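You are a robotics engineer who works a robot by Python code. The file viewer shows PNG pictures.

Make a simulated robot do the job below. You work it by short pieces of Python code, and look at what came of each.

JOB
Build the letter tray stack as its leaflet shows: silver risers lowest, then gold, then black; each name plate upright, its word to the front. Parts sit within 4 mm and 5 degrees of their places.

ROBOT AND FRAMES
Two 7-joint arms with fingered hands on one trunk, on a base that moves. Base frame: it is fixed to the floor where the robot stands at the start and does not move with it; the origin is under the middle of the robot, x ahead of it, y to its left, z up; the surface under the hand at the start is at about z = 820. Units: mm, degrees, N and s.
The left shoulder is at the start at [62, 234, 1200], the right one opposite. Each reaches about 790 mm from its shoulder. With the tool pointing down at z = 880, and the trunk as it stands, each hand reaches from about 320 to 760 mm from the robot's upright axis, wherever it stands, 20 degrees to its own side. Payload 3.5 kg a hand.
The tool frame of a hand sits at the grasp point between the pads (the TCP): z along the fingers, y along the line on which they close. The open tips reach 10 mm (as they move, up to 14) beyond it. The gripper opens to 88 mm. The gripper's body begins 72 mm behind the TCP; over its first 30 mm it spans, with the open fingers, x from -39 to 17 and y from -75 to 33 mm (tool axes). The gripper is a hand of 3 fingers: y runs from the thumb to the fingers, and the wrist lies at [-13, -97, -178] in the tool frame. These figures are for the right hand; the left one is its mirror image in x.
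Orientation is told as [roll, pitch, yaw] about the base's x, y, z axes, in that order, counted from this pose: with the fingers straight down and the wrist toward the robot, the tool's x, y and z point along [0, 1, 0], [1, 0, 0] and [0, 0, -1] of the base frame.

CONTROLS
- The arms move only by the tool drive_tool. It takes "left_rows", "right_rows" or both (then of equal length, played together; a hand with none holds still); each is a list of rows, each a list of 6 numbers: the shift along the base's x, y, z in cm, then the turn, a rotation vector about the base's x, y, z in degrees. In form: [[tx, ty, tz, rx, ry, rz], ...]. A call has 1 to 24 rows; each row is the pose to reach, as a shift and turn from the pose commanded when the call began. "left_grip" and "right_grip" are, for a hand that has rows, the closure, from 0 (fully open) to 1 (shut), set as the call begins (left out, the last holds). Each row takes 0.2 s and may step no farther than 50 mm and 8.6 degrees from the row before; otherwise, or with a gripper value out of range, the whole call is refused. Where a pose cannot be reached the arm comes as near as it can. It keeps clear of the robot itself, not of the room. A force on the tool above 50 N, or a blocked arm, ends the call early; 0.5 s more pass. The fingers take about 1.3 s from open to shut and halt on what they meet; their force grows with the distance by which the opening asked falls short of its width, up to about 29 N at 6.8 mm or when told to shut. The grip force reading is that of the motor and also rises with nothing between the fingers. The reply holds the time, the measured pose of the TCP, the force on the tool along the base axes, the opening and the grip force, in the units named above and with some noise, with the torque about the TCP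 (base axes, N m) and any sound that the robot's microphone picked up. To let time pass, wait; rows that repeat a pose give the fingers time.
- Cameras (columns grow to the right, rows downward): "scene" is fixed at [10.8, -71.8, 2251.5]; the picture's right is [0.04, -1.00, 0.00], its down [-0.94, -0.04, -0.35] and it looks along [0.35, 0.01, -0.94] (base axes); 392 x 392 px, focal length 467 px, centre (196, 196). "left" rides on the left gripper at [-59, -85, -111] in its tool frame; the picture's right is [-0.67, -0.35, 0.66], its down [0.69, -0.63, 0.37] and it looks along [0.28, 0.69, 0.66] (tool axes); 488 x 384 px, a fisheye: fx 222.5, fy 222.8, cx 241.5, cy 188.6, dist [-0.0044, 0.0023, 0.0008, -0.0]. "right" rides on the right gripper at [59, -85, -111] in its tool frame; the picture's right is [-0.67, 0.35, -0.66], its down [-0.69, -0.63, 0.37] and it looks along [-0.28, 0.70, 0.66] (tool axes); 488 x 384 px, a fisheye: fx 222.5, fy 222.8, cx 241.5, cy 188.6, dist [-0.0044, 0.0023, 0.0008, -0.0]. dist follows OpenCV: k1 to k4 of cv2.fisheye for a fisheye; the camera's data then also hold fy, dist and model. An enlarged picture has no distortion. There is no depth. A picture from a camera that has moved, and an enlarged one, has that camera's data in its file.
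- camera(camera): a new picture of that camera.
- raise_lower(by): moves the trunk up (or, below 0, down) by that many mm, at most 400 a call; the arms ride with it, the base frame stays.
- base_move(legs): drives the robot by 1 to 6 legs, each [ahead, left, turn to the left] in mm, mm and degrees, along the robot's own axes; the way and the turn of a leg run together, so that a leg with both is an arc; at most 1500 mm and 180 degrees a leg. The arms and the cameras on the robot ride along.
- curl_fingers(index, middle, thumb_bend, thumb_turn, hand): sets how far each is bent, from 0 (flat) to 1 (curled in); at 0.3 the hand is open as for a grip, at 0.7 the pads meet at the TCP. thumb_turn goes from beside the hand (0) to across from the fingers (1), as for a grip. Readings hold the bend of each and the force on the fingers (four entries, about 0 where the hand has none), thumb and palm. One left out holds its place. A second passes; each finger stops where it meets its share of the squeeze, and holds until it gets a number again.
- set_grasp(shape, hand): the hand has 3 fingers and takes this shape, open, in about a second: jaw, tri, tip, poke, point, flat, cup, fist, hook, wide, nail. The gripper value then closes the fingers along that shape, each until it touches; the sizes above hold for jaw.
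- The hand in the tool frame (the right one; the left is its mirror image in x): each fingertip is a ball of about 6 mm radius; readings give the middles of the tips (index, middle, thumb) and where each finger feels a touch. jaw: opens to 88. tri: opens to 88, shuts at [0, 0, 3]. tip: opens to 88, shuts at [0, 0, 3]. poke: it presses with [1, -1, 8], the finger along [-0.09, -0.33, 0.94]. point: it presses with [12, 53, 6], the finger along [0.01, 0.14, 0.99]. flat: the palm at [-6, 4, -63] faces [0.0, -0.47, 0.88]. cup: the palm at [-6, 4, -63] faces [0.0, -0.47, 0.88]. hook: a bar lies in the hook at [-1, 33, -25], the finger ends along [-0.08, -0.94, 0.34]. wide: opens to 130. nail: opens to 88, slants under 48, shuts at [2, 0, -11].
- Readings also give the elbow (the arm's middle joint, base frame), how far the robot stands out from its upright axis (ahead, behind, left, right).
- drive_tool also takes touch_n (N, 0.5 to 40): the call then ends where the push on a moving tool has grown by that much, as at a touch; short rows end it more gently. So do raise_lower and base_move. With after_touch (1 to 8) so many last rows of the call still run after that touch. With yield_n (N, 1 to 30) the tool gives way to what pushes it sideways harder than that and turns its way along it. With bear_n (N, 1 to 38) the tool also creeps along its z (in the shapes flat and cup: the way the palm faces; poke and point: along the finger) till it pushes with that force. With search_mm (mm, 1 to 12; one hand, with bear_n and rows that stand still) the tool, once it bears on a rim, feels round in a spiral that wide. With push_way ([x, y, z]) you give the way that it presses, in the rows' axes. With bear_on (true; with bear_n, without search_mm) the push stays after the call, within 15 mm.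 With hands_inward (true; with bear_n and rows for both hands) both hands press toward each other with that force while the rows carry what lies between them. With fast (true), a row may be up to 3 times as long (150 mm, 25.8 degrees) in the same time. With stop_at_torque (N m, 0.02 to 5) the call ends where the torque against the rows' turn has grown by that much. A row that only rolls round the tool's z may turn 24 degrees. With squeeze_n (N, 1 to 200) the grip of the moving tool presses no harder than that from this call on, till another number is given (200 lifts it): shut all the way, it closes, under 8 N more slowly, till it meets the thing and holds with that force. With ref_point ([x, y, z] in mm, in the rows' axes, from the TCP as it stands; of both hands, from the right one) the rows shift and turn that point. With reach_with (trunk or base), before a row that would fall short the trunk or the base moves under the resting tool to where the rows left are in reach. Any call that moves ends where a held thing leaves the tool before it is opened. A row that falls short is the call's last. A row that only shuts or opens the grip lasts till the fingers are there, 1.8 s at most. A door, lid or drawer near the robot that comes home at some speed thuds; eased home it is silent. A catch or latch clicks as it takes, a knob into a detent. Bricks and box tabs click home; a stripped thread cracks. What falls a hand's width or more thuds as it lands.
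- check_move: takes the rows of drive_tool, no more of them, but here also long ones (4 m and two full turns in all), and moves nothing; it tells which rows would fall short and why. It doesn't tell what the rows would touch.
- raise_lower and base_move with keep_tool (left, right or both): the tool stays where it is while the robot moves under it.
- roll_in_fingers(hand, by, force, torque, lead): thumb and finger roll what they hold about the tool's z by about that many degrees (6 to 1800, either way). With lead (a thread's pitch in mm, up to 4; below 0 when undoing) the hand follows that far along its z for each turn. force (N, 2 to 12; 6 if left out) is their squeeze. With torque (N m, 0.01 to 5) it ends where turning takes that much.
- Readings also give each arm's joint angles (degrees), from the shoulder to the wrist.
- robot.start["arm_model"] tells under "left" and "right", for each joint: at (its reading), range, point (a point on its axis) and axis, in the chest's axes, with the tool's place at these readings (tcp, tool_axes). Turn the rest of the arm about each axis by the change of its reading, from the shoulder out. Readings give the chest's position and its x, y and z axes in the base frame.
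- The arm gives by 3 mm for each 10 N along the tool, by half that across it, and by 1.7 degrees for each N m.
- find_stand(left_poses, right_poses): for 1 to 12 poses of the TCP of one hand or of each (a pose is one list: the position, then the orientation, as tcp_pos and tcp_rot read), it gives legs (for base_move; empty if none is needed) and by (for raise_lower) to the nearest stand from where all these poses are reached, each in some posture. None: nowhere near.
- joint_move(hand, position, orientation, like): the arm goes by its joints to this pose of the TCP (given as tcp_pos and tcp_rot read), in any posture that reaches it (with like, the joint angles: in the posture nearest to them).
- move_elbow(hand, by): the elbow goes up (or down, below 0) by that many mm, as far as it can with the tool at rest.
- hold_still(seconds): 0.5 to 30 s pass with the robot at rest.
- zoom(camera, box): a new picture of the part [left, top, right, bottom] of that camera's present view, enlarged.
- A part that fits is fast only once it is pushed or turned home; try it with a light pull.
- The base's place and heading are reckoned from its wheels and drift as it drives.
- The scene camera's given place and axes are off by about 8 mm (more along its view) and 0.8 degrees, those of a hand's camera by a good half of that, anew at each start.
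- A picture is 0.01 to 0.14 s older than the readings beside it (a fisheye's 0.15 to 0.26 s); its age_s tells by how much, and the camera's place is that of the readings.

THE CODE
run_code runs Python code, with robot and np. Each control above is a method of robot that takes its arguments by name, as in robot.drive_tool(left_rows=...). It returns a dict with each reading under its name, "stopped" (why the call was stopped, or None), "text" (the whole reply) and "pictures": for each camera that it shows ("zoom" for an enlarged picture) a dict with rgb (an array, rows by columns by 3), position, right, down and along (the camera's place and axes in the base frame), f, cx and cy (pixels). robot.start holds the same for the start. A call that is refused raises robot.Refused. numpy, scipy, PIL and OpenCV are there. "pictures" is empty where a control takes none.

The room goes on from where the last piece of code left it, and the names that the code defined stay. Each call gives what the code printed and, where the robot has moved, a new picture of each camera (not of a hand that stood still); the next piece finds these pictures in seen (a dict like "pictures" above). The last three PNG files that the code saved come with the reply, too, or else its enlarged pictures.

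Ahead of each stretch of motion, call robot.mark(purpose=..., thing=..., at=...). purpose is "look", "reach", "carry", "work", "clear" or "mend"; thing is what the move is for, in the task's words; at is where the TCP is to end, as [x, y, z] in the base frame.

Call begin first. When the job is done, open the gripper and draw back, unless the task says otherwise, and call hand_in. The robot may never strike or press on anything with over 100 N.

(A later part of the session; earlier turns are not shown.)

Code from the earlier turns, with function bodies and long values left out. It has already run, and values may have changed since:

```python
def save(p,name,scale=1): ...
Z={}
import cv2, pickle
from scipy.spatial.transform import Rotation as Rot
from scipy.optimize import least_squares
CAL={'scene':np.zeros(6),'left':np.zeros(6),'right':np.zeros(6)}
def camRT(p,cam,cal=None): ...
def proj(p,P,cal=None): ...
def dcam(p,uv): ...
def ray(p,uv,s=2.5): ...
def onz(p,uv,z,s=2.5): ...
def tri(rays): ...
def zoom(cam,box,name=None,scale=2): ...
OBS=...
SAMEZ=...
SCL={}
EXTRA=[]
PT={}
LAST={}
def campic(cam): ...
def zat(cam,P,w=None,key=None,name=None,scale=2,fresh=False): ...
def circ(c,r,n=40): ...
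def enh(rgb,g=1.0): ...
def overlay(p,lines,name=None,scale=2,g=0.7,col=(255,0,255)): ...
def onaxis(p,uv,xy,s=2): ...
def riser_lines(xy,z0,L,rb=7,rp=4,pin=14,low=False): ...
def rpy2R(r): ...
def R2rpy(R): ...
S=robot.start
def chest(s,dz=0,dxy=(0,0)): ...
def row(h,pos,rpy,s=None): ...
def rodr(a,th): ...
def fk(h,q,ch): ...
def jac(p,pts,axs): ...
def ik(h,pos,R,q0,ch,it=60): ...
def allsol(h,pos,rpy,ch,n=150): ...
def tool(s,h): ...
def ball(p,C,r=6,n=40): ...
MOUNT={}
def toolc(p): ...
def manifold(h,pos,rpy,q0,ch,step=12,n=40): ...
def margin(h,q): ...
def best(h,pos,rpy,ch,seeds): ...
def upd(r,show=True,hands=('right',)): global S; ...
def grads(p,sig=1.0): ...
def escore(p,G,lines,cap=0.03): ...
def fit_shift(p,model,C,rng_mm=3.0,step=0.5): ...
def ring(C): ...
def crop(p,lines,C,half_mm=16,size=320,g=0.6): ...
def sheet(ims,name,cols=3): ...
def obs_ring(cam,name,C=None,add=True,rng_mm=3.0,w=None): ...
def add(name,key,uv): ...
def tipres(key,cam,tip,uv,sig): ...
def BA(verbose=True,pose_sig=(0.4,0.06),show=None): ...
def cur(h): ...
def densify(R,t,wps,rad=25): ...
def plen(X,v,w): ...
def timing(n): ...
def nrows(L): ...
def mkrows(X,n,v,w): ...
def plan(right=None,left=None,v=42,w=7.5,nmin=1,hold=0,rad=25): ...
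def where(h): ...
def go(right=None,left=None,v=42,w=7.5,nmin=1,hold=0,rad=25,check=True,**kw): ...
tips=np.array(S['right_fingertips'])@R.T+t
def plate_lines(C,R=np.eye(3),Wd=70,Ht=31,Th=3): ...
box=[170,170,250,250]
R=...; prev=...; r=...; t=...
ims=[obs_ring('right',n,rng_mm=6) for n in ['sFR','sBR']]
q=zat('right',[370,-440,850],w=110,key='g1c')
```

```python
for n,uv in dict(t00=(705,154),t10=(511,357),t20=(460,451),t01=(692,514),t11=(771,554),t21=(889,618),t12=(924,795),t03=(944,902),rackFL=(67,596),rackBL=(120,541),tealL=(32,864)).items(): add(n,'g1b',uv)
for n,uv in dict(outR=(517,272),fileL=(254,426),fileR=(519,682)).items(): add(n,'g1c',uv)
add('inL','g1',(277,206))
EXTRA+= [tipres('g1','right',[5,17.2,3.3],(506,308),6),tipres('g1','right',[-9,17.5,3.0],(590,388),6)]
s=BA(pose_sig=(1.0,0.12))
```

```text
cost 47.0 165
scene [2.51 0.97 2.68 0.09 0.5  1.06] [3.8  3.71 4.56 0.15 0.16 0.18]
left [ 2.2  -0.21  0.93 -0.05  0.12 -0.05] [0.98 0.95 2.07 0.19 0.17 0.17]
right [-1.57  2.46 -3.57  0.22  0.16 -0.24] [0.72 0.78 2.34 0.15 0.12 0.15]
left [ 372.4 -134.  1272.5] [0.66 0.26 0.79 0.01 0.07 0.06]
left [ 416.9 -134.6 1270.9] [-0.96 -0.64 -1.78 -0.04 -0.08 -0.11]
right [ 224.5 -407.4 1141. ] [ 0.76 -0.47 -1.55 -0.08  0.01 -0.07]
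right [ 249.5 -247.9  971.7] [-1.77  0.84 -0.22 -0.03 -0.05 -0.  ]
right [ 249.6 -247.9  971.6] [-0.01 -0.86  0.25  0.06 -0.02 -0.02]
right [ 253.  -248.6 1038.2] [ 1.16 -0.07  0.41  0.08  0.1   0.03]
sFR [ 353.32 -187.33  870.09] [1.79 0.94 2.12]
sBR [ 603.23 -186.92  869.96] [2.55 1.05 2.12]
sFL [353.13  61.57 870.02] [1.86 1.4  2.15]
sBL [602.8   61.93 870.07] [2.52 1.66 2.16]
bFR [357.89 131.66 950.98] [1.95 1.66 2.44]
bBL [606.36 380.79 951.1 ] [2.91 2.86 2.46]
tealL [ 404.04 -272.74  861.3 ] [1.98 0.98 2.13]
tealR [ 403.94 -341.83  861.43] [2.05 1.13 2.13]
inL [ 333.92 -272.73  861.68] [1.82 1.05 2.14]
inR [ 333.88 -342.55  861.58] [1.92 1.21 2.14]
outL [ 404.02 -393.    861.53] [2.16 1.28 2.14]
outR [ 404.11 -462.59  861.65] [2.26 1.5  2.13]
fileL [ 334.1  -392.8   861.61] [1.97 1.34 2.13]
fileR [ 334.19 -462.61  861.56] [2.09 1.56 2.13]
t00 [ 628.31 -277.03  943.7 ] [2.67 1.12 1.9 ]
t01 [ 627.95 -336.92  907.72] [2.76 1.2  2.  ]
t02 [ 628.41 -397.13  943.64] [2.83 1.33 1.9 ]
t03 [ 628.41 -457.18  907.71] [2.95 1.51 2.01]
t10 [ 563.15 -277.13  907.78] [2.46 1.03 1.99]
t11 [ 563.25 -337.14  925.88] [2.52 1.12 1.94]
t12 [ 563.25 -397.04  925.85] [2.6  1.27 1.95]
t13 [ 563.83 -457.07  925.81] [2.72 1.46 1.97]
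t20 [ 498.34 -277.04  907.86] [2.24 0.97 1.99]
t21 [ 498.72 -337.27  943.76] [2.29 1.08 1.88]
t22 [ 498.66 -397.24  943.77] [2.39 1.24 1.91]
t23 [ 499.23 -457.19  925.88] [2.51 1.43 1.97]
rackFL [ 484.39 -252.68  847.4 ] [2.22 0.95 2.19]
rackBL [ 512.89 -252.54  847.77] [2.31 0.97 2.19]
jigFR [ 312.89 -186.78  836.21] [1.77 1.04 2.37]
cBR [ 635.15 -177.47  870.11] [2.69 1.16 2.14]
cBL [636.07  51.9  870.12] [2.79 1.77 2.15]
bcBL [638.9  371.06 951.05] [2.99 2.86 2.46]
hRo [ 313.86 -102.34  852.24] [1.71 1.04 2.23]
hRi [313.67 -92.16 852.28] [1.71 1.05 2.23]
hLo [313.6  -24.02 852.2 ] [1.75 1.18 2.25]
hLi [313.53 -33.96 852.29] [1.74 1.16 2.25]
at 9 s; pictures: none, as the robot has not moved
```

```python
STOP={}; SID={'left':0,'right':0}
old={(224.5,-407.4,1141.0):-2,(416.9,-134.6,1270.9):-2,(253.0,-248.6,1038.2):-1}
for k,p in Z.items():
    if p['cam']!='scene': p['stop']=(p['cam'],old.get(tuple(p['position']),0))
def camRT(p,cam,cal=None):
    c=(CAL[cam]+STOP.get(p.get('stop'),0)) if cal is None else cal
    if '_R' not in p:
        R=np.stack([p['right'],p['down'],p['along']],1); U,_,Vt=np.linalg.svd(R); p['_R']=U@Vt
    R=p['_R']; t=np.array(p['position'])+R@c[:3]
    return R@Rot.from_rotvec(np.radians(c[3:])).as_matrix(),t
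def campic(cam):
    p=robot.camera(camera=cam)['pictures'][cam]; p['cam']=cam; LAST[cam]=p
    if cam!='scene': p['stop']=(cam,SID[cam])
    return p
def zoom(cam,box,name=None,scale=2):
    z=robot.zoom(camera=cam,box=[float(b) for b in box]); p=z['pictures']['zoom']; p['cam']=cam
    if cam!='scene': p['stop']=(cam,SID[cam])
    if name: save(p,name,scale)
    return p
_upd=upd
def upd(r,show=True,hands=('right',)):
    for h in SID:
        if np.abs(np.array(r[h+'_tcp_pos'])-S[h+'_tcp_pos']).max()>0.25 or np.abs(np.array(r[h+'_joint angles'])-S[h+'_joint angles']).max()>0.15: SID[h]+=1
    return _upd(r,show,hands)
def truetool(h,p=None):
    if p is None:
        if h not in LAST: campic(h)
        p=LAST[h]
    Rc,tc=camRT(p,h); c=CAL[h]; Rm,tm=MOUNT[h]
    tm2=tm+Rm@c[:3]; Rm2=Rm@Rot.from_rotvec(np.radians(c[3:])).as_matrix()
    R=Rc@Rm2.T; return R,tc-R@tm2
def BA(verbose=True,pose_sig=(1.1,0.13),show=None):
    names=[k for k in OBS if len(OBS[k])>1 or k in PT]
    P0=np.array([PT[k] if k in PT else tri([ray(Z[n],uv,SCL.get(n,2.5)) for n,uv in OBS[k]])[0] for k in names])
    cams=['scene','left','right']
    stops=sorted({Z[n]['stop'] for k in names for n,_ in OBS[k] if Z[n]['cam']!='scene'})
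    sid={s:i for i,s in enumerate(stops)}
    sg=np.array([([1.8]*3+[.18]*3) if s[1]==-2 else [pose_sig[0]]*3+[pose_sig[1]]*3 for s in stops])
    pics=sorted({n for k in names for n,_ in OBS[k]})
    byp={n:([i for i,k in enumerate(names) for m,_ in OBS[k] if m==n],np.array([np.array(uv)/SCL.get(n,2.5) for k in names for m,uv in OBS[k] if m==n])) for n in pics}
    ns=len(stops); base={n:camRT(Z[n],Z[n]['cam'],np.zeros(6)) for n in pics}
    def f(x,rep=False):
        cal={c:x[6*i:6*i+6] for i,c in enumerate(cams)}; St=x[18:18+6*ns].reshape(-1,6); P=x[18+6*ns:].reshape(-1,3); D=dict(zip(names,P))
        r=[]; cs=np.vstack([cal['scene']]+[cal[s[0]]+St[i] for i,s in enumerate(stops)]); Rs=Rot.from_rotvec(np.radians(cs[:,3:])).as_matrix()
        for n in pics:
            p=Z[n]; idx,uv=byp[n]; j=0 if p['cam']=='scene' else 1+sid[p['stop']]
            R,t=base[n]; q=(P[idx]-t-R@cs[j,:3])@(R@Rs[j]); pr=p['f']*q[:,:2]/q[:,2:]+[p['cx'],p['cy']]
            e=(pr-uv)/(0.6 if SCL.get(n,2.5)>1 else 0.8)
            if rep:
                for i,ee in zip(idx,e):
                    if np.linalg.norm(ee)>3.5: print('  big',n,names[i],ee)
            r.append(e.ravel())
        r.append(cal['scene']/np.array([5,5,9,.5,.5,.5]))
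        for c in cams[1:]: r.append(cal[c]/np.array([3,3,4,.3,.3,.3]))
        r.append((St/sg).ravel())
        for g in SAMEZ:
            z=np.array([D[k][2] for k in g if k in D])
            if len(z): r.append((z-z.mean())/0.2)
        for e in EXTRA: r.append(np.atleast_1d(e(D,cal)))
        return np.concatenate(r)
    x0=np.concatenate([CAL[c] for c in cams]+[STOP.get(s,np.zeros(6)) for s in stops]+[P0.ravel()])
    s=least_squares(f,x0,loss='soft_l1',f_scale=2.0,x_scale='jac',max_nfev=15)
    for i,c in enumerate(cams): CAL[c]=s.x[6*i:6*i+6]
    C=np.linalg.pinv(s.jac.T@s.jac); sd=np.sqrt(np.diag(C))
    for i,k in enumerate(names): PT[k]=s.x[18+6*ns+3*i:18+6*ns+3*i+3]
    for i,st in enumerate(stops): STOP[st]=s.x[18+6*i:24+6*i]
    print('cost',round(s.cost,1),len(s.fun)-len(s.x)); f(s.x,True)
    for i,c in enumerate(cams): print(c,CAL[c],sd[6*i:6*i+6])
    if verbose:
        for i,st in enumerate(stops): print(st,STOP[st])
    for i,k in enumerate(names):
        if (show and k in show): print(k,PT[k],sd[18+6*ns+3*i:18+6*ns+3*i+3])
    return s
EXTRA+=[lambda D,cal:[(D['t00'][1]-D['t03'][1]-180)/0.3,(D['t20'][1]-D['t23'][1]-180)/0.3,(D['t00'][0]-D['t20'][0]-130)/0.3,(D['sBR'][0]-D['sFR'][0]-250)/0.3,(D['sFR'][2]-870)/2.0]]
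s=BA(show=['inL','inR','sFR','sBR','sFL','sBL','hRo','hLo','t21'])
LAST.clear(); R,t=truetool('right'); print(t,R2rpy(R),((PT['inL']+PT['inR'])/2-t)@R)
tips=np.array(S['right_fingertips'])@R.T+t
q=Z['g1']; overlay(q,[ball(q,c) for c in tips]+plate_lines((PT['inL']+PT['inR'])/2,Ht=32),'a.png',2,g=0.6)
```

```text
cost 95.7 170
  big g1 inL [-12.53   9.89]
scene [2.63 0.46 2.48 0.05 0.49 1.1 ] [3.7  3.65 2.32 0.15 0.15 0.18]
left [ 2.17  0.06  1.03 -0.02  0.14 -0.02] [0.98 0.94 1.88 0.19 0.17 0.17]
right [-1.57  2.4  -3.75  0.21  0.2  -0.26] [0.72 0.75 1.88 0.15 0.12 0.15]
('left', -2) [-1.01 -0.37 -2.11 -0.02 -0.08 -0.12]
('left', 0) [ 0.74  0.4   0.81 -0.01  0.07  0.05]
('right', -2) [ 0.21 -0.55 -1.87 -0.13 -0.   -0.05]
('right', -1) [0.83 0.04 0.37 0.06 0.08 0.01]
('right', 0) [-0.54 -0.29  0.01  0.08 -0.02 -0.03]
sFR [ 352.97 -187.08  869.61] [1.48 0.98 1.23]
sBR [ 602.94 -186.75  869.65] [1.52 1.11 1.23]
sFL [352.96  61.93 869.63] [1.68 1.14 1.25]
sBL [602.73  62.11 869.65] [1.75 1.28 1.25]
inL [ 333.78 -272.43  862.19] [1.53 1.01 1.29]
inR [ 333.3  -342.25  861.71] [1.59 1.04 1.27]
t21 [ 498.23 -337.1   943.65] [1.59 0.97 1.22]
hRo [ 313.58 -102.02  851.79] [1.51 1.06 1.29]
hLo [313.36 -23.67 851.77] [1.58 1.1  1.3 ]
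[ 334.78 -306.51  860.58] [-0.24  0.01  0.2 ] [-0.83 -1.25 -1.37]
at 9 s; pictures: a.png
```

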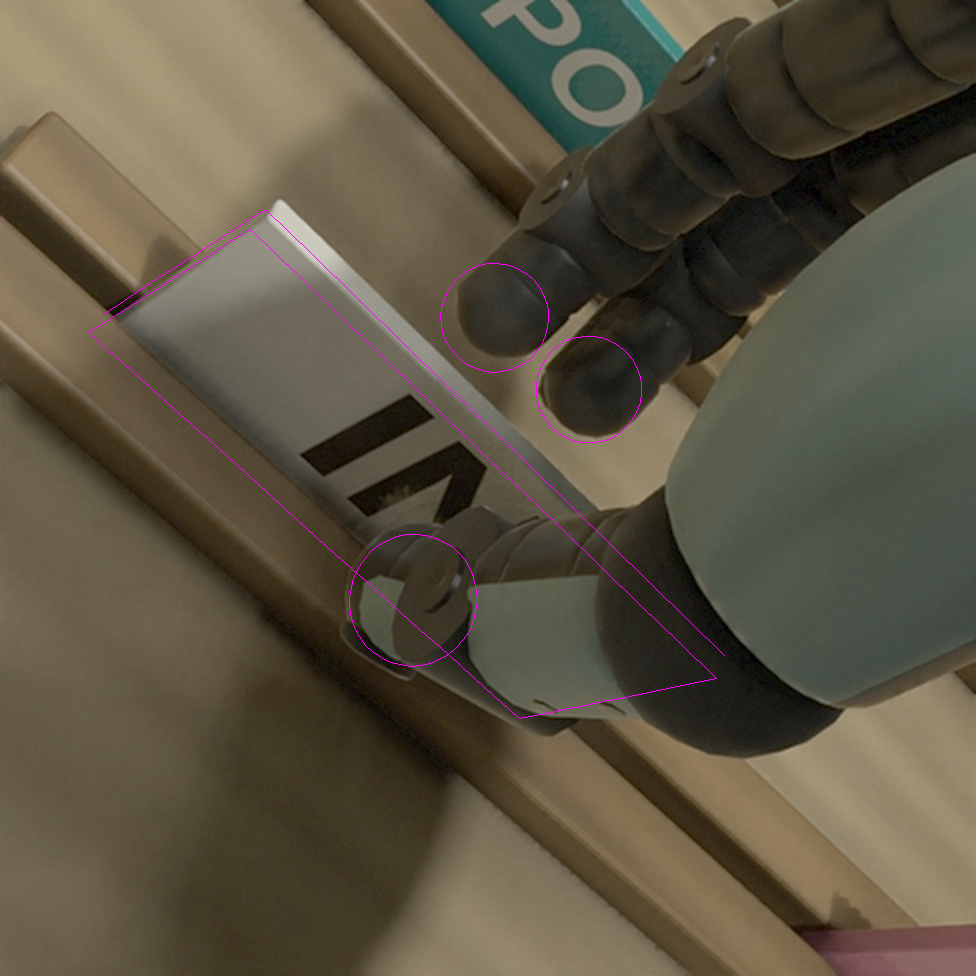

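```python
OBS['inL']=[o for o in OBS['inL'] if o[0]!='g1']
s=BA(verbose=False,show=['inL','inR'])
print(proj(Z['g1'],PT['inL'])*2, 'seen (277,206)'); print(onz(Z['g1'],(277,206),PT['inL'][2],2))
C=(PT['inL']+PT['inR'])/2
q=zat('scene',PT['inL'],w=36,key='s1'); a=overlay(q,plate_lines(C,Ht=32),None,2,g=0.7)
q=zat('left',PT['inL'],w=40,key='s2'); b=overlay(q,plate_lines(C,Ht=32),None,784/488,g=0.7)
sheet([a,b],'a.png',2)
```

```text
cost 44.6 168
scene [2.78 1.19 2.6  0.08 0.49 1.08] [3.69 3.67 2.32 0.15 0.15 0.18]
left [ 2.25 -0.04  0.98 -0.04  0.12 -0.03] [0.98 0.94 1.87 0.19 0.17 0.17]
right [-1.55  2.44 -3.52  0.23  0.19 -0.21] [0.72 0.75 1.87 0.15 0.12 0.15]
inL [ 333.6  -272.53  861.22] [1.51 1.   1.26]
inR [ 333.55 -342.37  861.18] [1.59 1.03 1.26]
[255.7  226.64] seen (277,206)
[ 337.22 -272.99  861.22]
at 9 s; pictures: a.png
```

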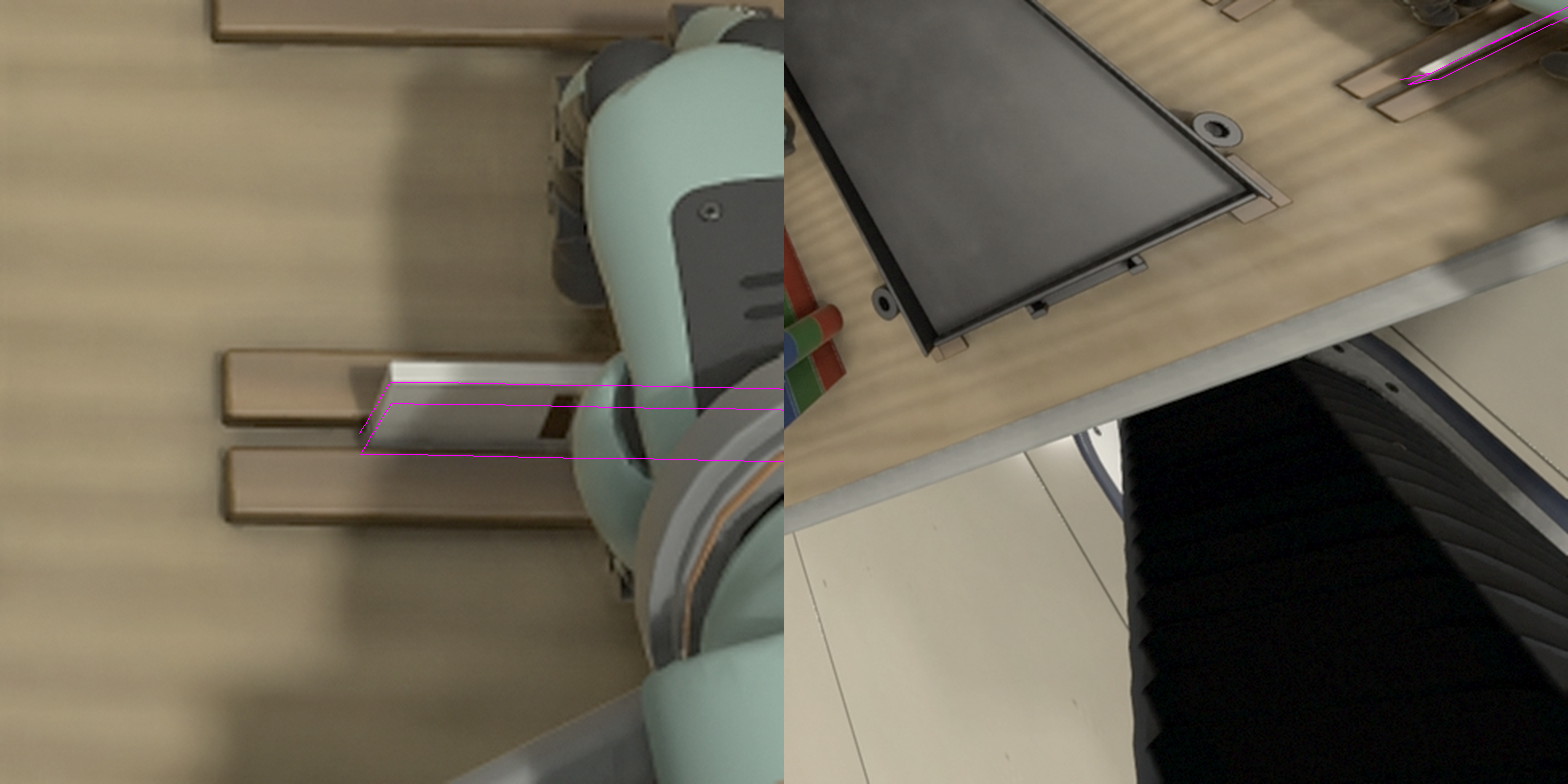

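```python
def cur(h): return truetool(h)
robot.mark(purpose='reach',thing='white name plate IN',at=[333.8,-306.5,858.7])
r=go(right=[([333.8,-306.5,858.7],[0,0,0])],hold=3,right_grip=1.0,squeeze_n=18)
R,t=cur('right'); tips=np.array(S['right_fingertips'])@R.T+t
C=(PT['inL']+PT['inR'])/2
q=zat('right',t,w=130,key='g2'); overlay(q,[ball(q,c) for c in tips]+plate_lines(C,Ht=31.5),'a.png',2,g=0.6)
q=zat('scene',PT['inL'],w=36,key='s1'); overlay(q,plate_lines(C,Ht=31.5),'b.png',1.5,g=0.7)
```

```text
t 9.8 stopped: None
  right [334.6, -306.2, 859.4] [-0.2, 0.1, -0.3] F [0.9, 0.1, 0.3] T [0.02, -0.03, -0.01] w 0.0 g 16.0 
     q [44.0, 89.5, -72.2, 135.6, 38.8, -62.7, 103.7] elb [101.1, -525.6, 1180.6] ff [1.0, 0.6, 0.1, 0.0, 1.4, 0.0] tips [[4.9, 3.5, 3.6], [-9.6, 4.3, 3.2], [-0.1, -9.8, 2.8]]
    left_mean force [0.2, 0.38, 0.03]
    right_mean force [0.17, 0.06, 0.21]
    right_touch [[5.2, -1.4, 4.8], [-9.6, -1.3, 4.3], [-0.1, -4.1, 2.9]]
    right joints allow a turn about the tool's z of [50.0, -30.0]
  cam-pose right [ 334.41 -307.64  859.  ] [-0.21  0.08 -0.43]
at 10 s; pictures: scene, right, a.png, b.png
```

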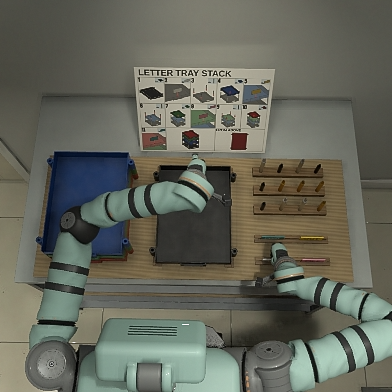

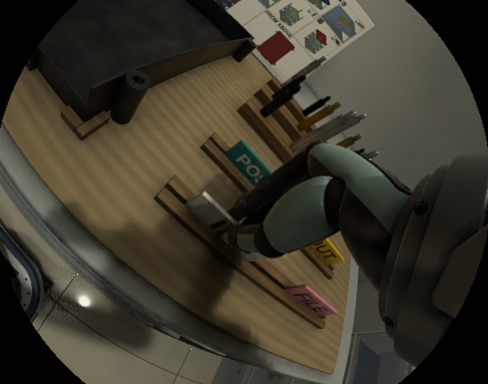

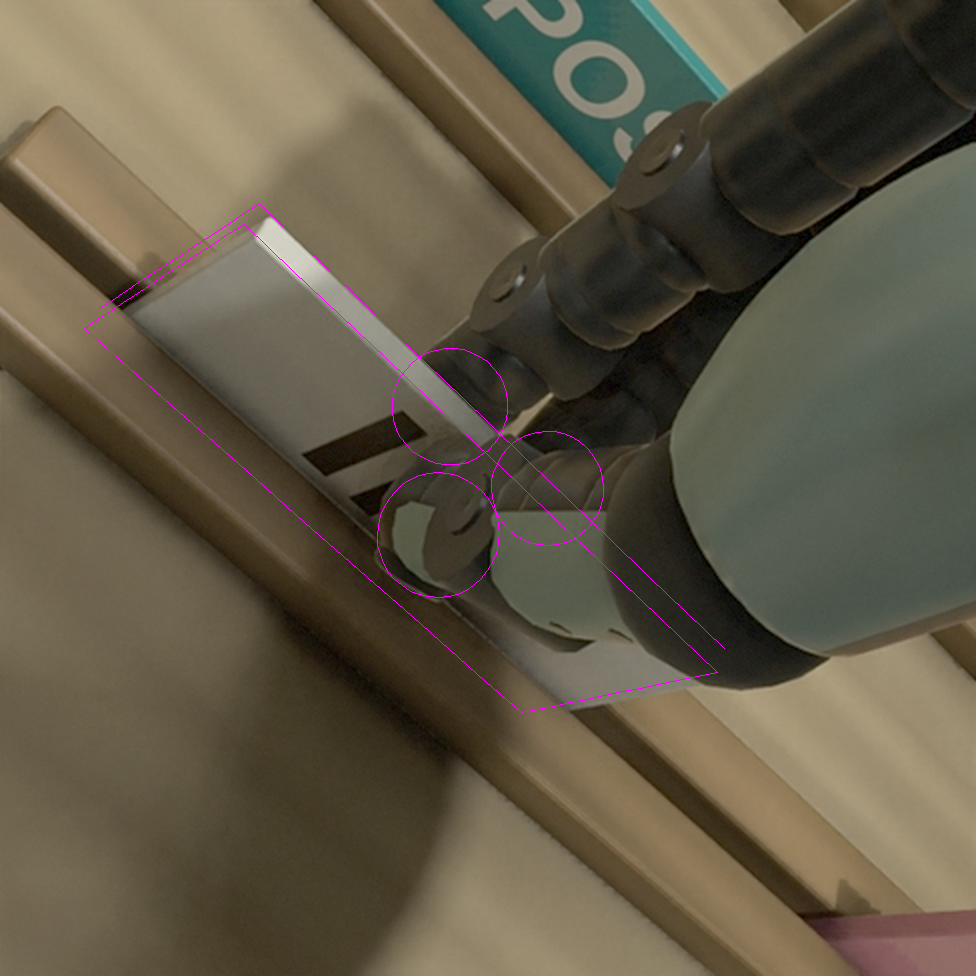

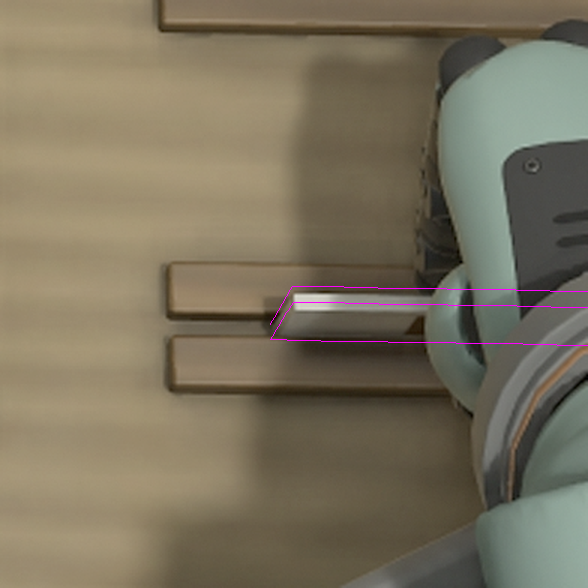

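```python
r=upd(robot.drive_tool(right_rows=[[0.13,0,0,0,0,0]]*3,right_grip=1.0,squeeze_n=200)); where('right')
q=zat('scene',PT['inL'],w=36,key='s1'); overlay(q,plate_lines(C,Ht=31.5),'b.png',1.5,g=0.7)
```

```text
t 10.5 stopped: None
  right [335.3, -309.5, 859.3] [-0.2, 0.1, -0.5] F [1.8, 0.4, -0.1] T [0.01, -0.02, 0.04] w 0.0 g 28.9 
     q [44.0, 89.6, -72.2, 135.3, 38.9, -62.3, 103.4] elb [99.5, -526.8, 1178.9] ff [17.8, 8.2, 0.0, 0.0, 25.0, 0.0] tips [[5.5, 2.6, 2.5], [-9.3, 4.3, 3.1], [-0.3, -6.1, 0.5]]
    left_mean force [-0.15, 0.04, 0.09]
    right_mean force [0.72, 0.08, 0.06]
    right_touch [[5.6, 0.5, 3.3], [-9.0, -0.1, 2.5], [-0.1, -3.3, 0.4]]
    right joints allow a turn about the tool's z of [50.0, -30.0]
  cam-pose right [ 335.6  -308.25  858.64] [-0.09  0.17 -0.46]
at 11 s; pictures: scene, b.png
```

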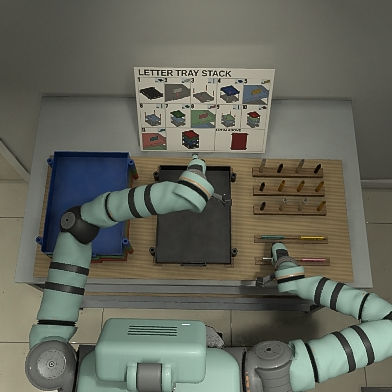

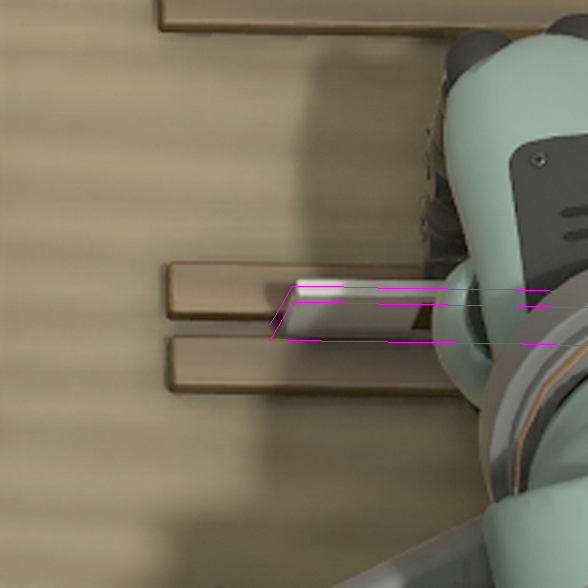

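```python
q=Z['hold']
for uv in [(225,380),(251,380),(251,408),(296,411),(296,427),(716,419),(716,434),(762,391),(762,417),(789,436),(500,367),(500,381)]: print(uv,onz(q,uv,PT['hRo'][2],2.5))
robot.mark(purpose='carry',thing='white name plate IN',at=[320,-62,862])
R,t=cur('right')
r=go(right=[([t[0],t[1],918],[0,0,0],22),([321,-75,918],[0,0,0],20),([320,-62,892],[0,0,0])],v=34)
R,t=cur('right')
q=zat('right',t-[0,0,22],w=130,key='p1'); overlay(q,[PT[k] for k in ['hRo','hRi','hLo','hLi']],'a.png',2,g=0.55)
q=zat('left',t-[0,0,22],w=50,key='p1l'); overlay(q,[PT[k] for k in ['hRo','hRi','hLo','hLi']],'b.png',2,g=0.6)
q=zat('scene',t-[0,0,22],w=50,key='p1s'); overlay(q,[PT[k] for k in ['hRo','hRi','hLo','hLi']],'c.png',2,g=0.6)
```

```text
(225, 380) [319.97 -23.6  851.96]
(251, 380) [320.03 -27.22 851.96]
(251, 408) [316.08 -27.34 851.96]
(296, 411) [315.77 -33.61 851.96]
(296, 427) [313.52 -33.67 851.96]
(716, 419) [315.66 -92.05 851.96]
(716, 434) [313.55 -92.08 851.96]
(762, 391) [319.72 -98.41 851.96]
(762, 417) [316.05 -98.45 851.96]
(789, 436) [ 313.44 -102.23  851.96]
(500, 367) [322.47 -61.87 851.96]
(500, 381) [320.5  -61.91 851.96]
t 13.1 stopped: None
  right [320.3, -59.8, 890.1] [0.0, -0.3, 0.1] F [-0.8, 0.2, 0.4] T [0.01, -0.01, 0.04] w 0.0 g 29.4 
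     q [52.9, 35.8, -67.8, 132.6, 68.7, -133.1, 138.1] elb [238.9, -355.2, 1022.4] ff [17.8, 8.4, 0.0, 0.0, 26.3, 0.0] tips [[4.7, 2.6, 3.4], [-7.9, 3.7, 2.7], [-0.3, -6.1, 0.5]]
    right_touch [[5.7, 0.6, 3.6], [-7.8, 0.7, 1.0], [0.3, -3.5, 2.4]]
    right joints allow a turn about the tool's z of [10.0, -330.0]
  cam-pose right [321.59 -61.12 889.85] [ 0.02 -0.18  0.03]
at 13 s; pictures: scene, right, a.png, b.png, c.png
```

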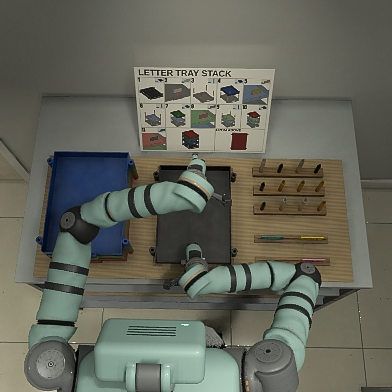

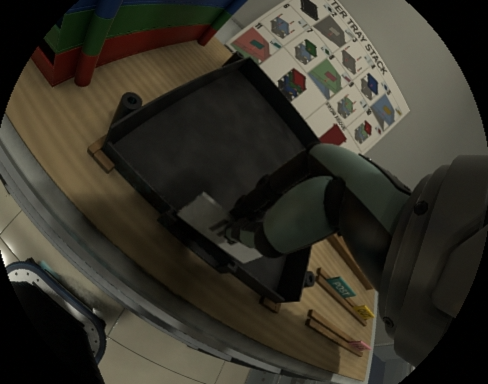

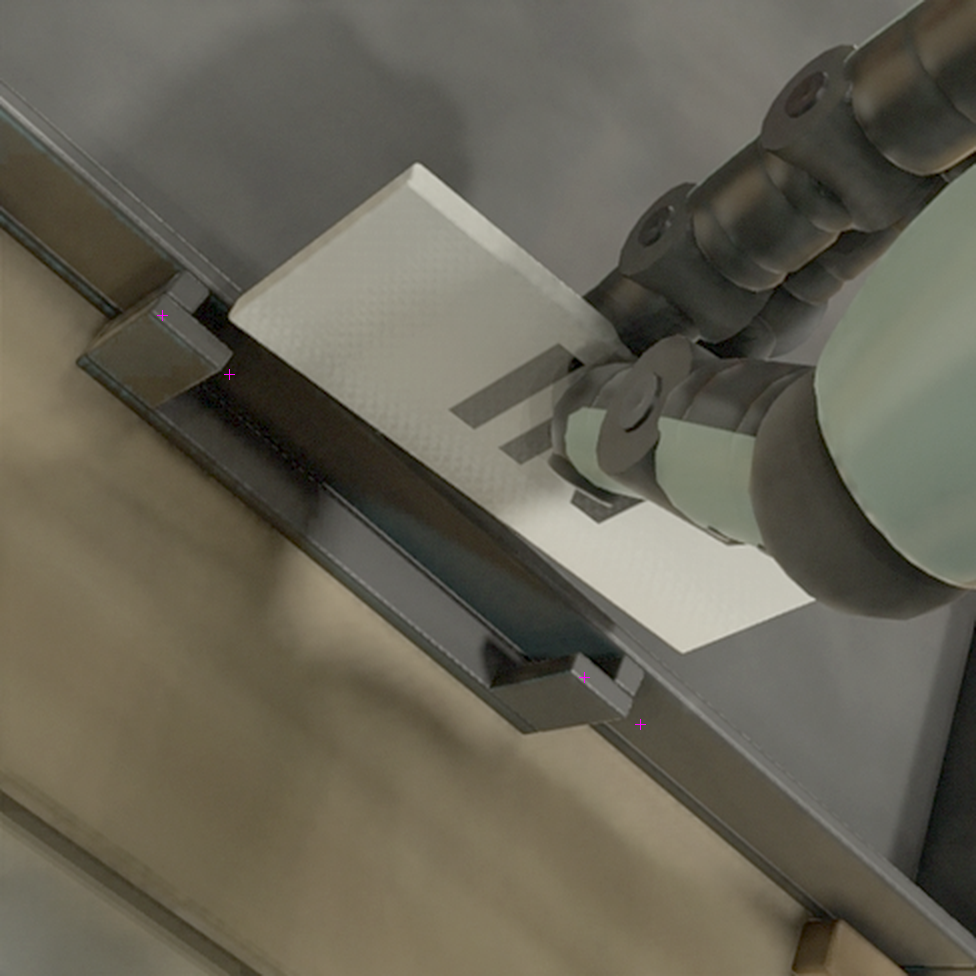

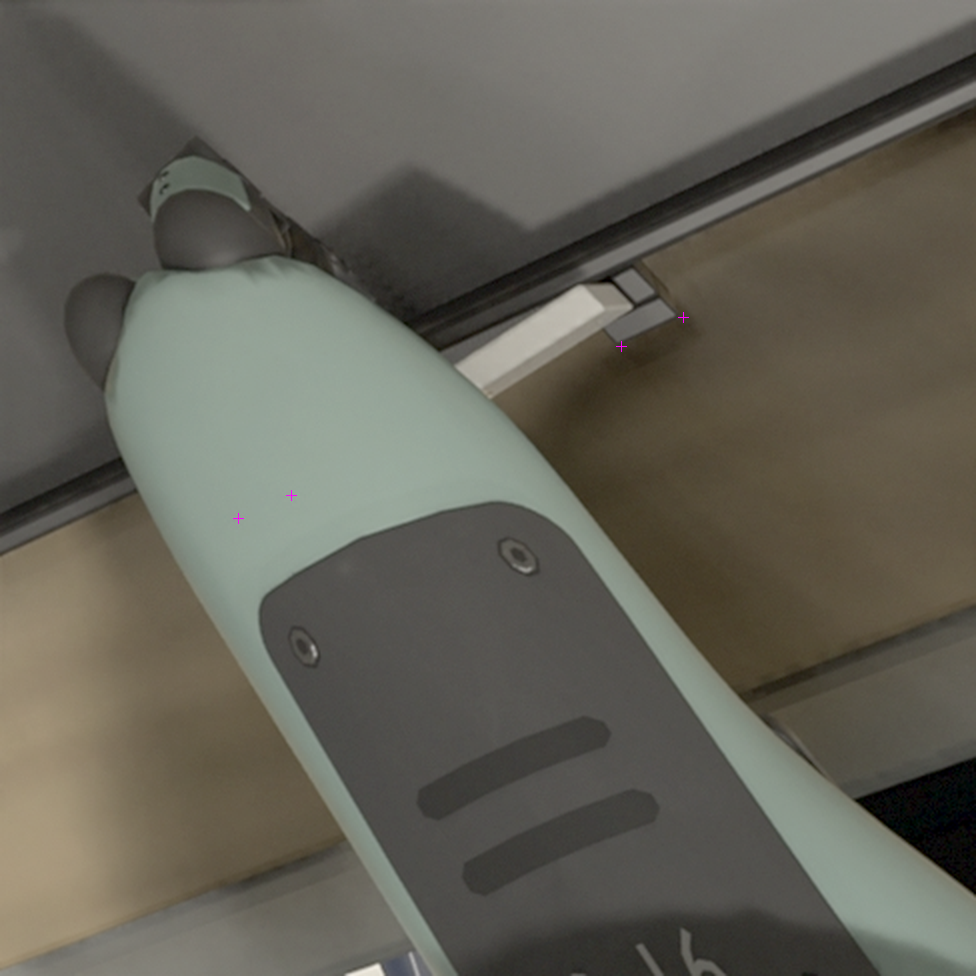

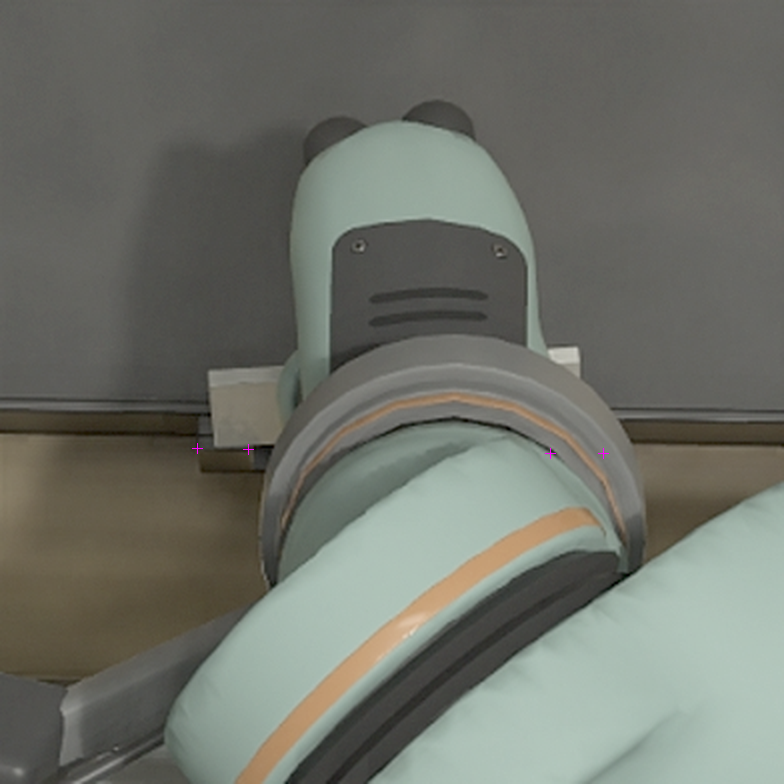

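```python
ims=[obs_ring('right',n,rng_mm=5) for n in ['sFL','sFR','sBL']]+[obs_ring('left',n,rng_mm=5) for n in ['sFR','sFL','sBR']]
sheet([i.resize((200,200)) for i in ims],'a.png',6)
for n,uv in dict(hLo=(155,305),hLi=(222,368),hRi=(575,671),hRo=(629,716)).items(): add(n,'p1',uv)
for n,uv in dict(hRo=(676,315),hRi=(618,343)).items(): add(n,'p1l',uv)
s=BA(show=['hRo','hLo','sFR','sFL','sBL','sBR'])
q=zat('left',[320,-97,875],w=16,key='p1l2'); overlay(q,[],'b.png',2,g=0.9)
a=overlay(zat('scene',[320,-27,880],w=14,key='p1sa'),[],None,2,g=0.9); b=overlay(zat('scene',[320,-97,880],w=14,key='p1sb'),[],None,2,g=0.9); sheet([a,b],'c.png',2)
```

```text
right sFL z12 shift [-0.59  0.56] -> on z [351.95  61.16 869.77]
right sFR z13 shift [-1.33 -1.96] -> on z [ 351.94 -183.23  869.81]
right sBL z14 shift [-1.69  0.32] -> on z [597.58  61.17 869.79]
left sFR z15 shift [ 1.03 -0.21] -> on z [ 354.05 -187.24  869.81]
left sFL z16 shift [ 0.24 -0.35] -> on z [353.24  62.09 869.77]
left sBR z17 shift [ 0.25 -0.56] -> on z [ 603.4  -186.35  869.73]
cost 53.1 192
scene [1.88 0.37 2.51 0.06 0.52 1.17] [3.58 3.58 2.23 0.14 0.15 0.16]
left [1.92 0.2  1.25 0.02 0.21 0.02] [0.93 0.9  1.75 0.16 0.16 0.15]
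right [-1.54  2.3  -4.02  0.18  0.19 -0.17] [0.69 0.71 1.78 0.13 0.1  0.13]
('left', -2) [-0.75 -0.59 -1.72 -0.04 -0.12 -0.11]
('left', 0) [ 0.63  0.34  1.   -0.    0.07  0.06]
('left', 1) [-0.01  0.14 -0.23  0.01  0.04 -0.  ]
('right', -2) [-0.13 -0.2  -1.41 -0.13  0.   -0.08]
('right', -1) [0.3  0.11 0.76 0.05 0.09 0.04]
('right', 0) [-0.95 -0.65  0.66  0.04 -0.02 -0.  ]
('right', 3) [ 1.16  0.17 -1.31  0.04 -0.01 -0.03]
sFR [ 353.18 -186.82  869.39] [1.4  0.88 1.17]
sBR [ 603.13 -186.92  869.33] [1.44 0.99 1.17]
sFL [353.35  62.08 869.29] [1.47 1.   1.18]
sBL [603.19  62.   869.39] [1.53 1.14 1.19]
hRo [ 313.78 -101.68  851.71] [1.39 0.93 1.18]
hLo [313.8  -23.15 851.79] [1.42 0.97 1.19]
at 13 s; pictures: a.png, b.png, c.png
```

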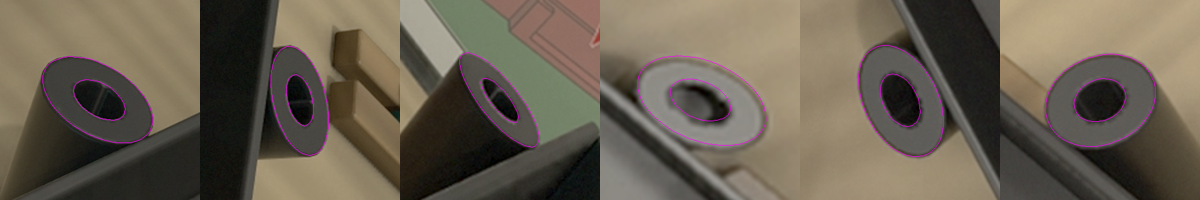

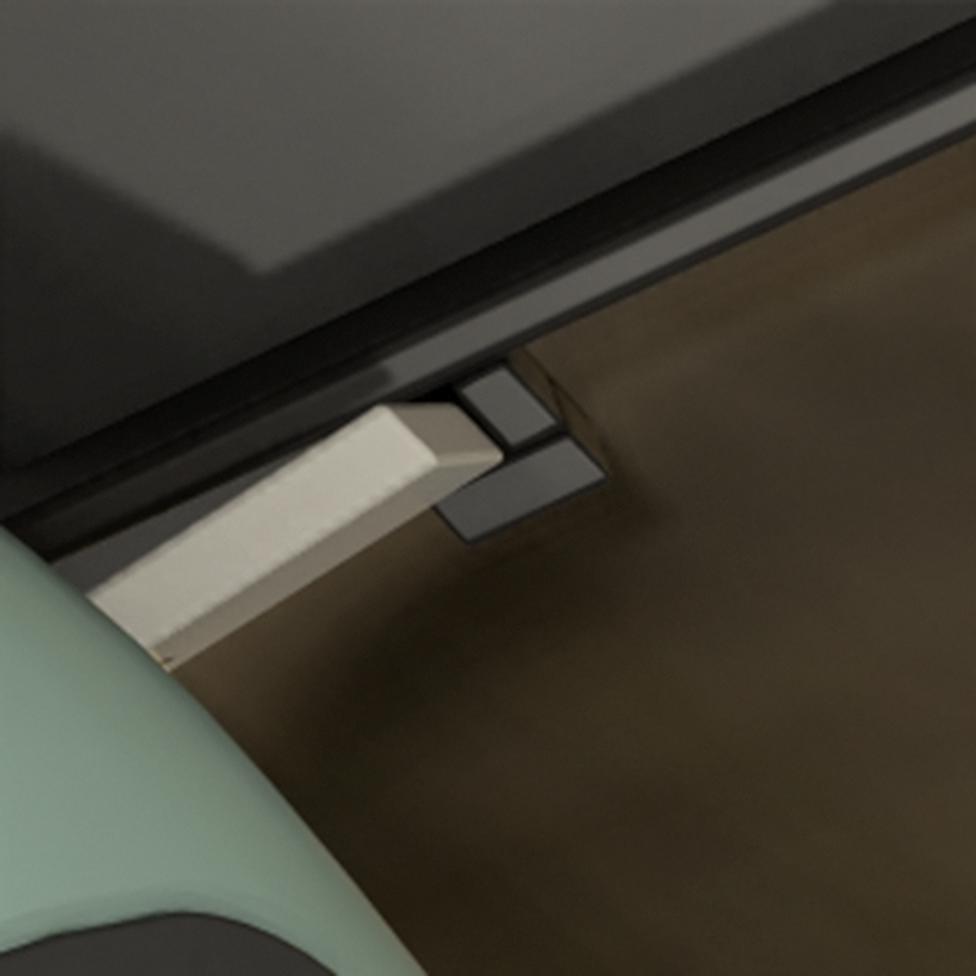

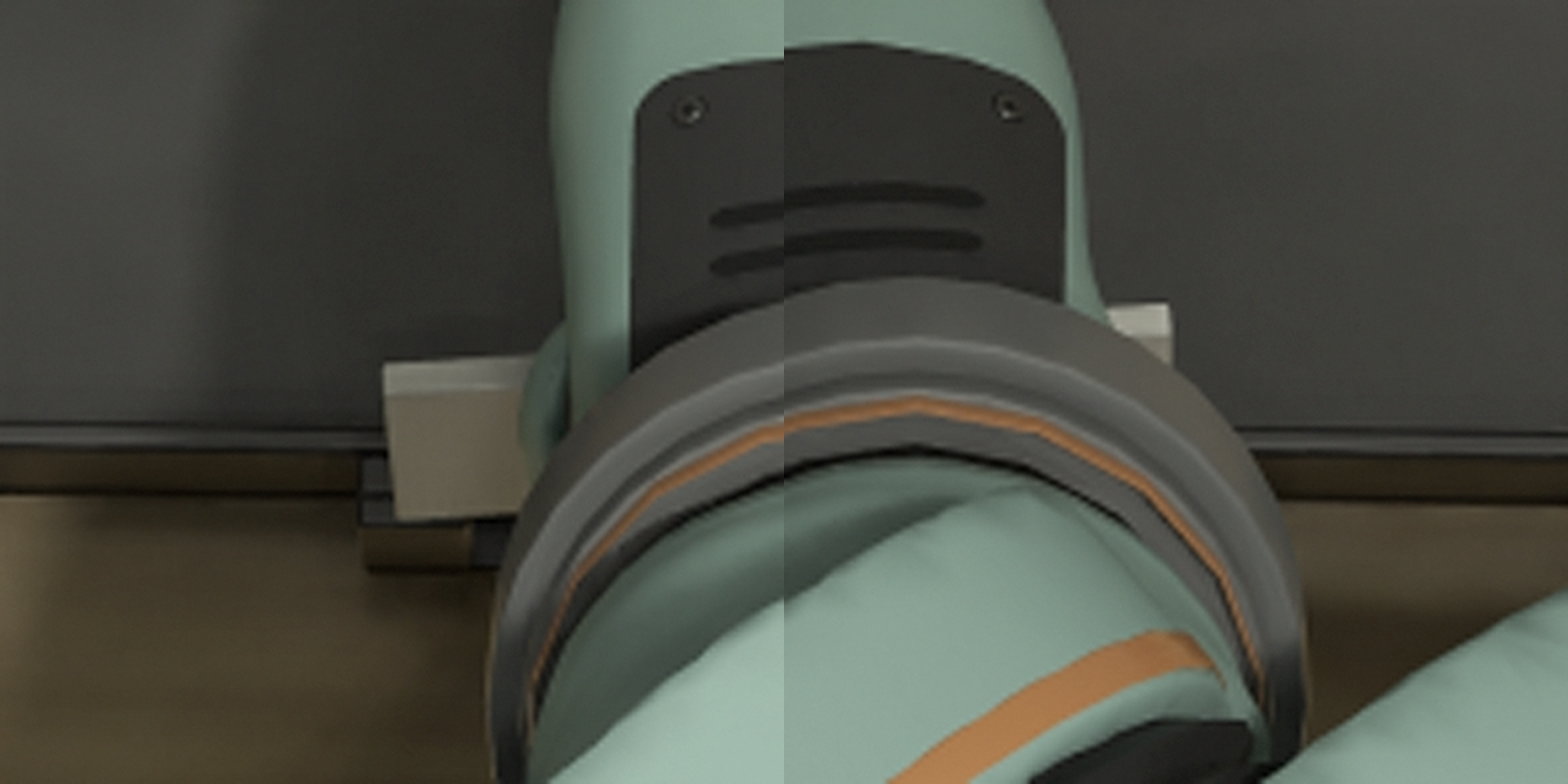

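```python
PD=np.array([3.0,70,31.])
def pcorner(C,R,c,D): return C+R@np.array([c[0]*D[0]/2,c[1]*D[1]/2,-c[2]*D[2]])
def fit_plate(picks,C0,free=False,rv0=(0,0,0)):
    def f(x):
        R=Rot.from_rotvec(np.radians(x[3:6])).as_matrix(); D=x[6:] if free else PD
        r=[(proj(Z[k],pcorner(x[:3],R,c,D))*SCL[k]-uv)/2 for k,c,uv in picks]
        return np.concatenate(r+[(x[6:]-PD)/[.5,1,3]])
    s=least_squares(f,np.concatenate([C0,rv0,PD]))
    sd=np.sqrt(np.diag(np.linalg.inv(s.jac.T@s.jac)))
    print('plate top mid',s.x[:3],'rot',s.x[3:6],'dims',s.x[6:],'sd',sd[:6],'res px',np.round(s.fun[:-3]*2).astype(int))
    return s.x[:3],Rot.from_rotvec(np.radians(s.x[3:6])).as_matrix(),s.x[6:]
picks=[('p1l2',(1,-1,0),(383,403)),('p1l2',(-1,-1,0),(436,464)),('p1l2',(-1,-1,1),(504,457)),('p1l2',(1,-1,1),(453,402)),
('p1sa',(1,1,0),(383,364)),('p1sa',(-1,1,0),(384,395)),('p1sa',(-1,1,1),(396,521)),('p1sb',(1,-1,0),(385,303)),('p1sb',(-1,-1,0),(386,335)),
('p1',(1,1,0),(419,162)),('p1',(-1,1,1),(229,320)),('p1',(-1,-1,1),(684,654))]
Cp,Rp,D=fit_plate(picks,[320,-62,892],free=True)
R,t=cur('right'); print(t,R2rpy(R),'in tool',(Cp-t)@R,'bottom mid',pcorner(Cp,Rp,(0,0,1),D))
for uv in [(461,391),(510,453),(500,358),(607,477),(470,545),(435,506),(560,428)]: print(uv,onz(Z['p1l2'],uv,851.75,2))
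print('holder floor',onaxis(Z['p1'],(522,733),PT['hRi'][:2]),onaxis(Z['p1'],(494,688),PT['hRi'][:2]+[2.3,0]),onaxis(Z['p1'],(80,360),PT['hLo'][:2]))
```

```text
plate top mid [321.23 -62.17 893.71] rot [-0.53  9.2   4.93] dims [ 3.07 70.67 30.88] sd [0.07 0.06 0.26 0.17 0.16 0.12] res px [ -4   6  -1   4  -3   4  -6   5   4  -1   5  -1   6  -3  14  -7  16  -8 -12   1  -6  -4  -1   3]
[321.05 -61.57 891.45] [ 0.02 -0.2   0.08] in tool [-0.61  0.19 -2.26] bottom mid [316.31 -62.67 863.22]
(461, 391) [319.82 -98.11 851.75]
(510, 453) [316.43 -97.77 851.75]
(500, 358) [ 320.42 -101.56  851.75]
(607, 477) [ 313.74 -101.49  851.75]
(470, 545) [313.49 -91.66 851.75]
(435, 506) [315.68 -91.62 851.75]
(560, 428) [ 316.51 -101.38  851.75]
holder floor [308.87 -95.61 839.46] [314.59 -92.86 832.35] [313.77 -23.27 830.55]
at 13 s; pictures: none, as the robot has not moved
```

```python
PD=np.array([3.0,70,31.])
SLOT=np.array([318.2,-62.4,851.8])
def objmove(h,Pobj,Robj,Ptgt,Rtgt=np.eye(3)):
    "tool pose that brings the held thing's point Pobj (orientation Robj) to Ptgt, Rtgt"
    R,t=cur(h); dR=Rtgt@Robj.T
    return Ptgt+dR@(t-Pobj),dR@R
B=pcorner(Cp,Rp,(0,0,1),PD)
tp,Rn=objmove('right',B,Rp,SLOT+[0,0,3]); print(tp,R2rpy(Rn))
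R,t=cur('right'); INH=((Cp-t)@R,R.T@Rp)
r=go(right=[(tp,Rn)],nmin=4,hold=1)
R,t=cur('right'); Cp=t+R@INH[0]; Rp=R@INH[1]
hp=[PT[k] for k in ['hRo','hRi','hLo','hLi']]
q=zat('right',t-[0,0,22],w=120,key='p2'); overlay(q,hp,'a.png',2,g=0.55)
q=zat('left',[318,-97,860],w=16,key='p2l'); overlay(q,hp,'b.png',2,g=0.8)
a=overlay(zat('scene',[318,-27,860],w=14,key='p2sa'),hp,None,2,g=0.7); b=overlay(zat('scene',[318,-97,860],w=14,key='p2sb'),hp,None,2,g=0.7); sheet([a,b],'c.png',2)
```

```text
[318.44 -61.77 883.55] [ 0.94 -9.37 -4.93]
t 14.4 stopped: None
  right [317.0, -59.3, 883.4] [1.2, -9.6, -4.9] F [-0.1, -0.4, 0.0] T [0.0, -0.03, -0.03] w 0.0 g 29.0 
     q [48.8, 32.7, -72.4, 133.6, 58.6, -142.2, 147.7] elb [224.8, -348.3, 1001.6] ff [17.8, 8.6, 0.0, 0.1, 26.4, 0.0] tips [[4.6, 2.9, 3.4], [-7.9, 3.7, 2.7], [-0.3, -6.1, 0.5]]
    right_touch [[5.3, 0.5, 2.6], [-8.4, 1.5, 2.1], [0.1, -3.0, 2.5]]
    right joints allow a turn about the tool's z of [10.0, -140.0]
  cam-pose right [318.46 -59.7  883.18] [ 1.1  -9.46 -4.96]
at 14 s; pictures: scene, right, a.png, b.png, c.png
```

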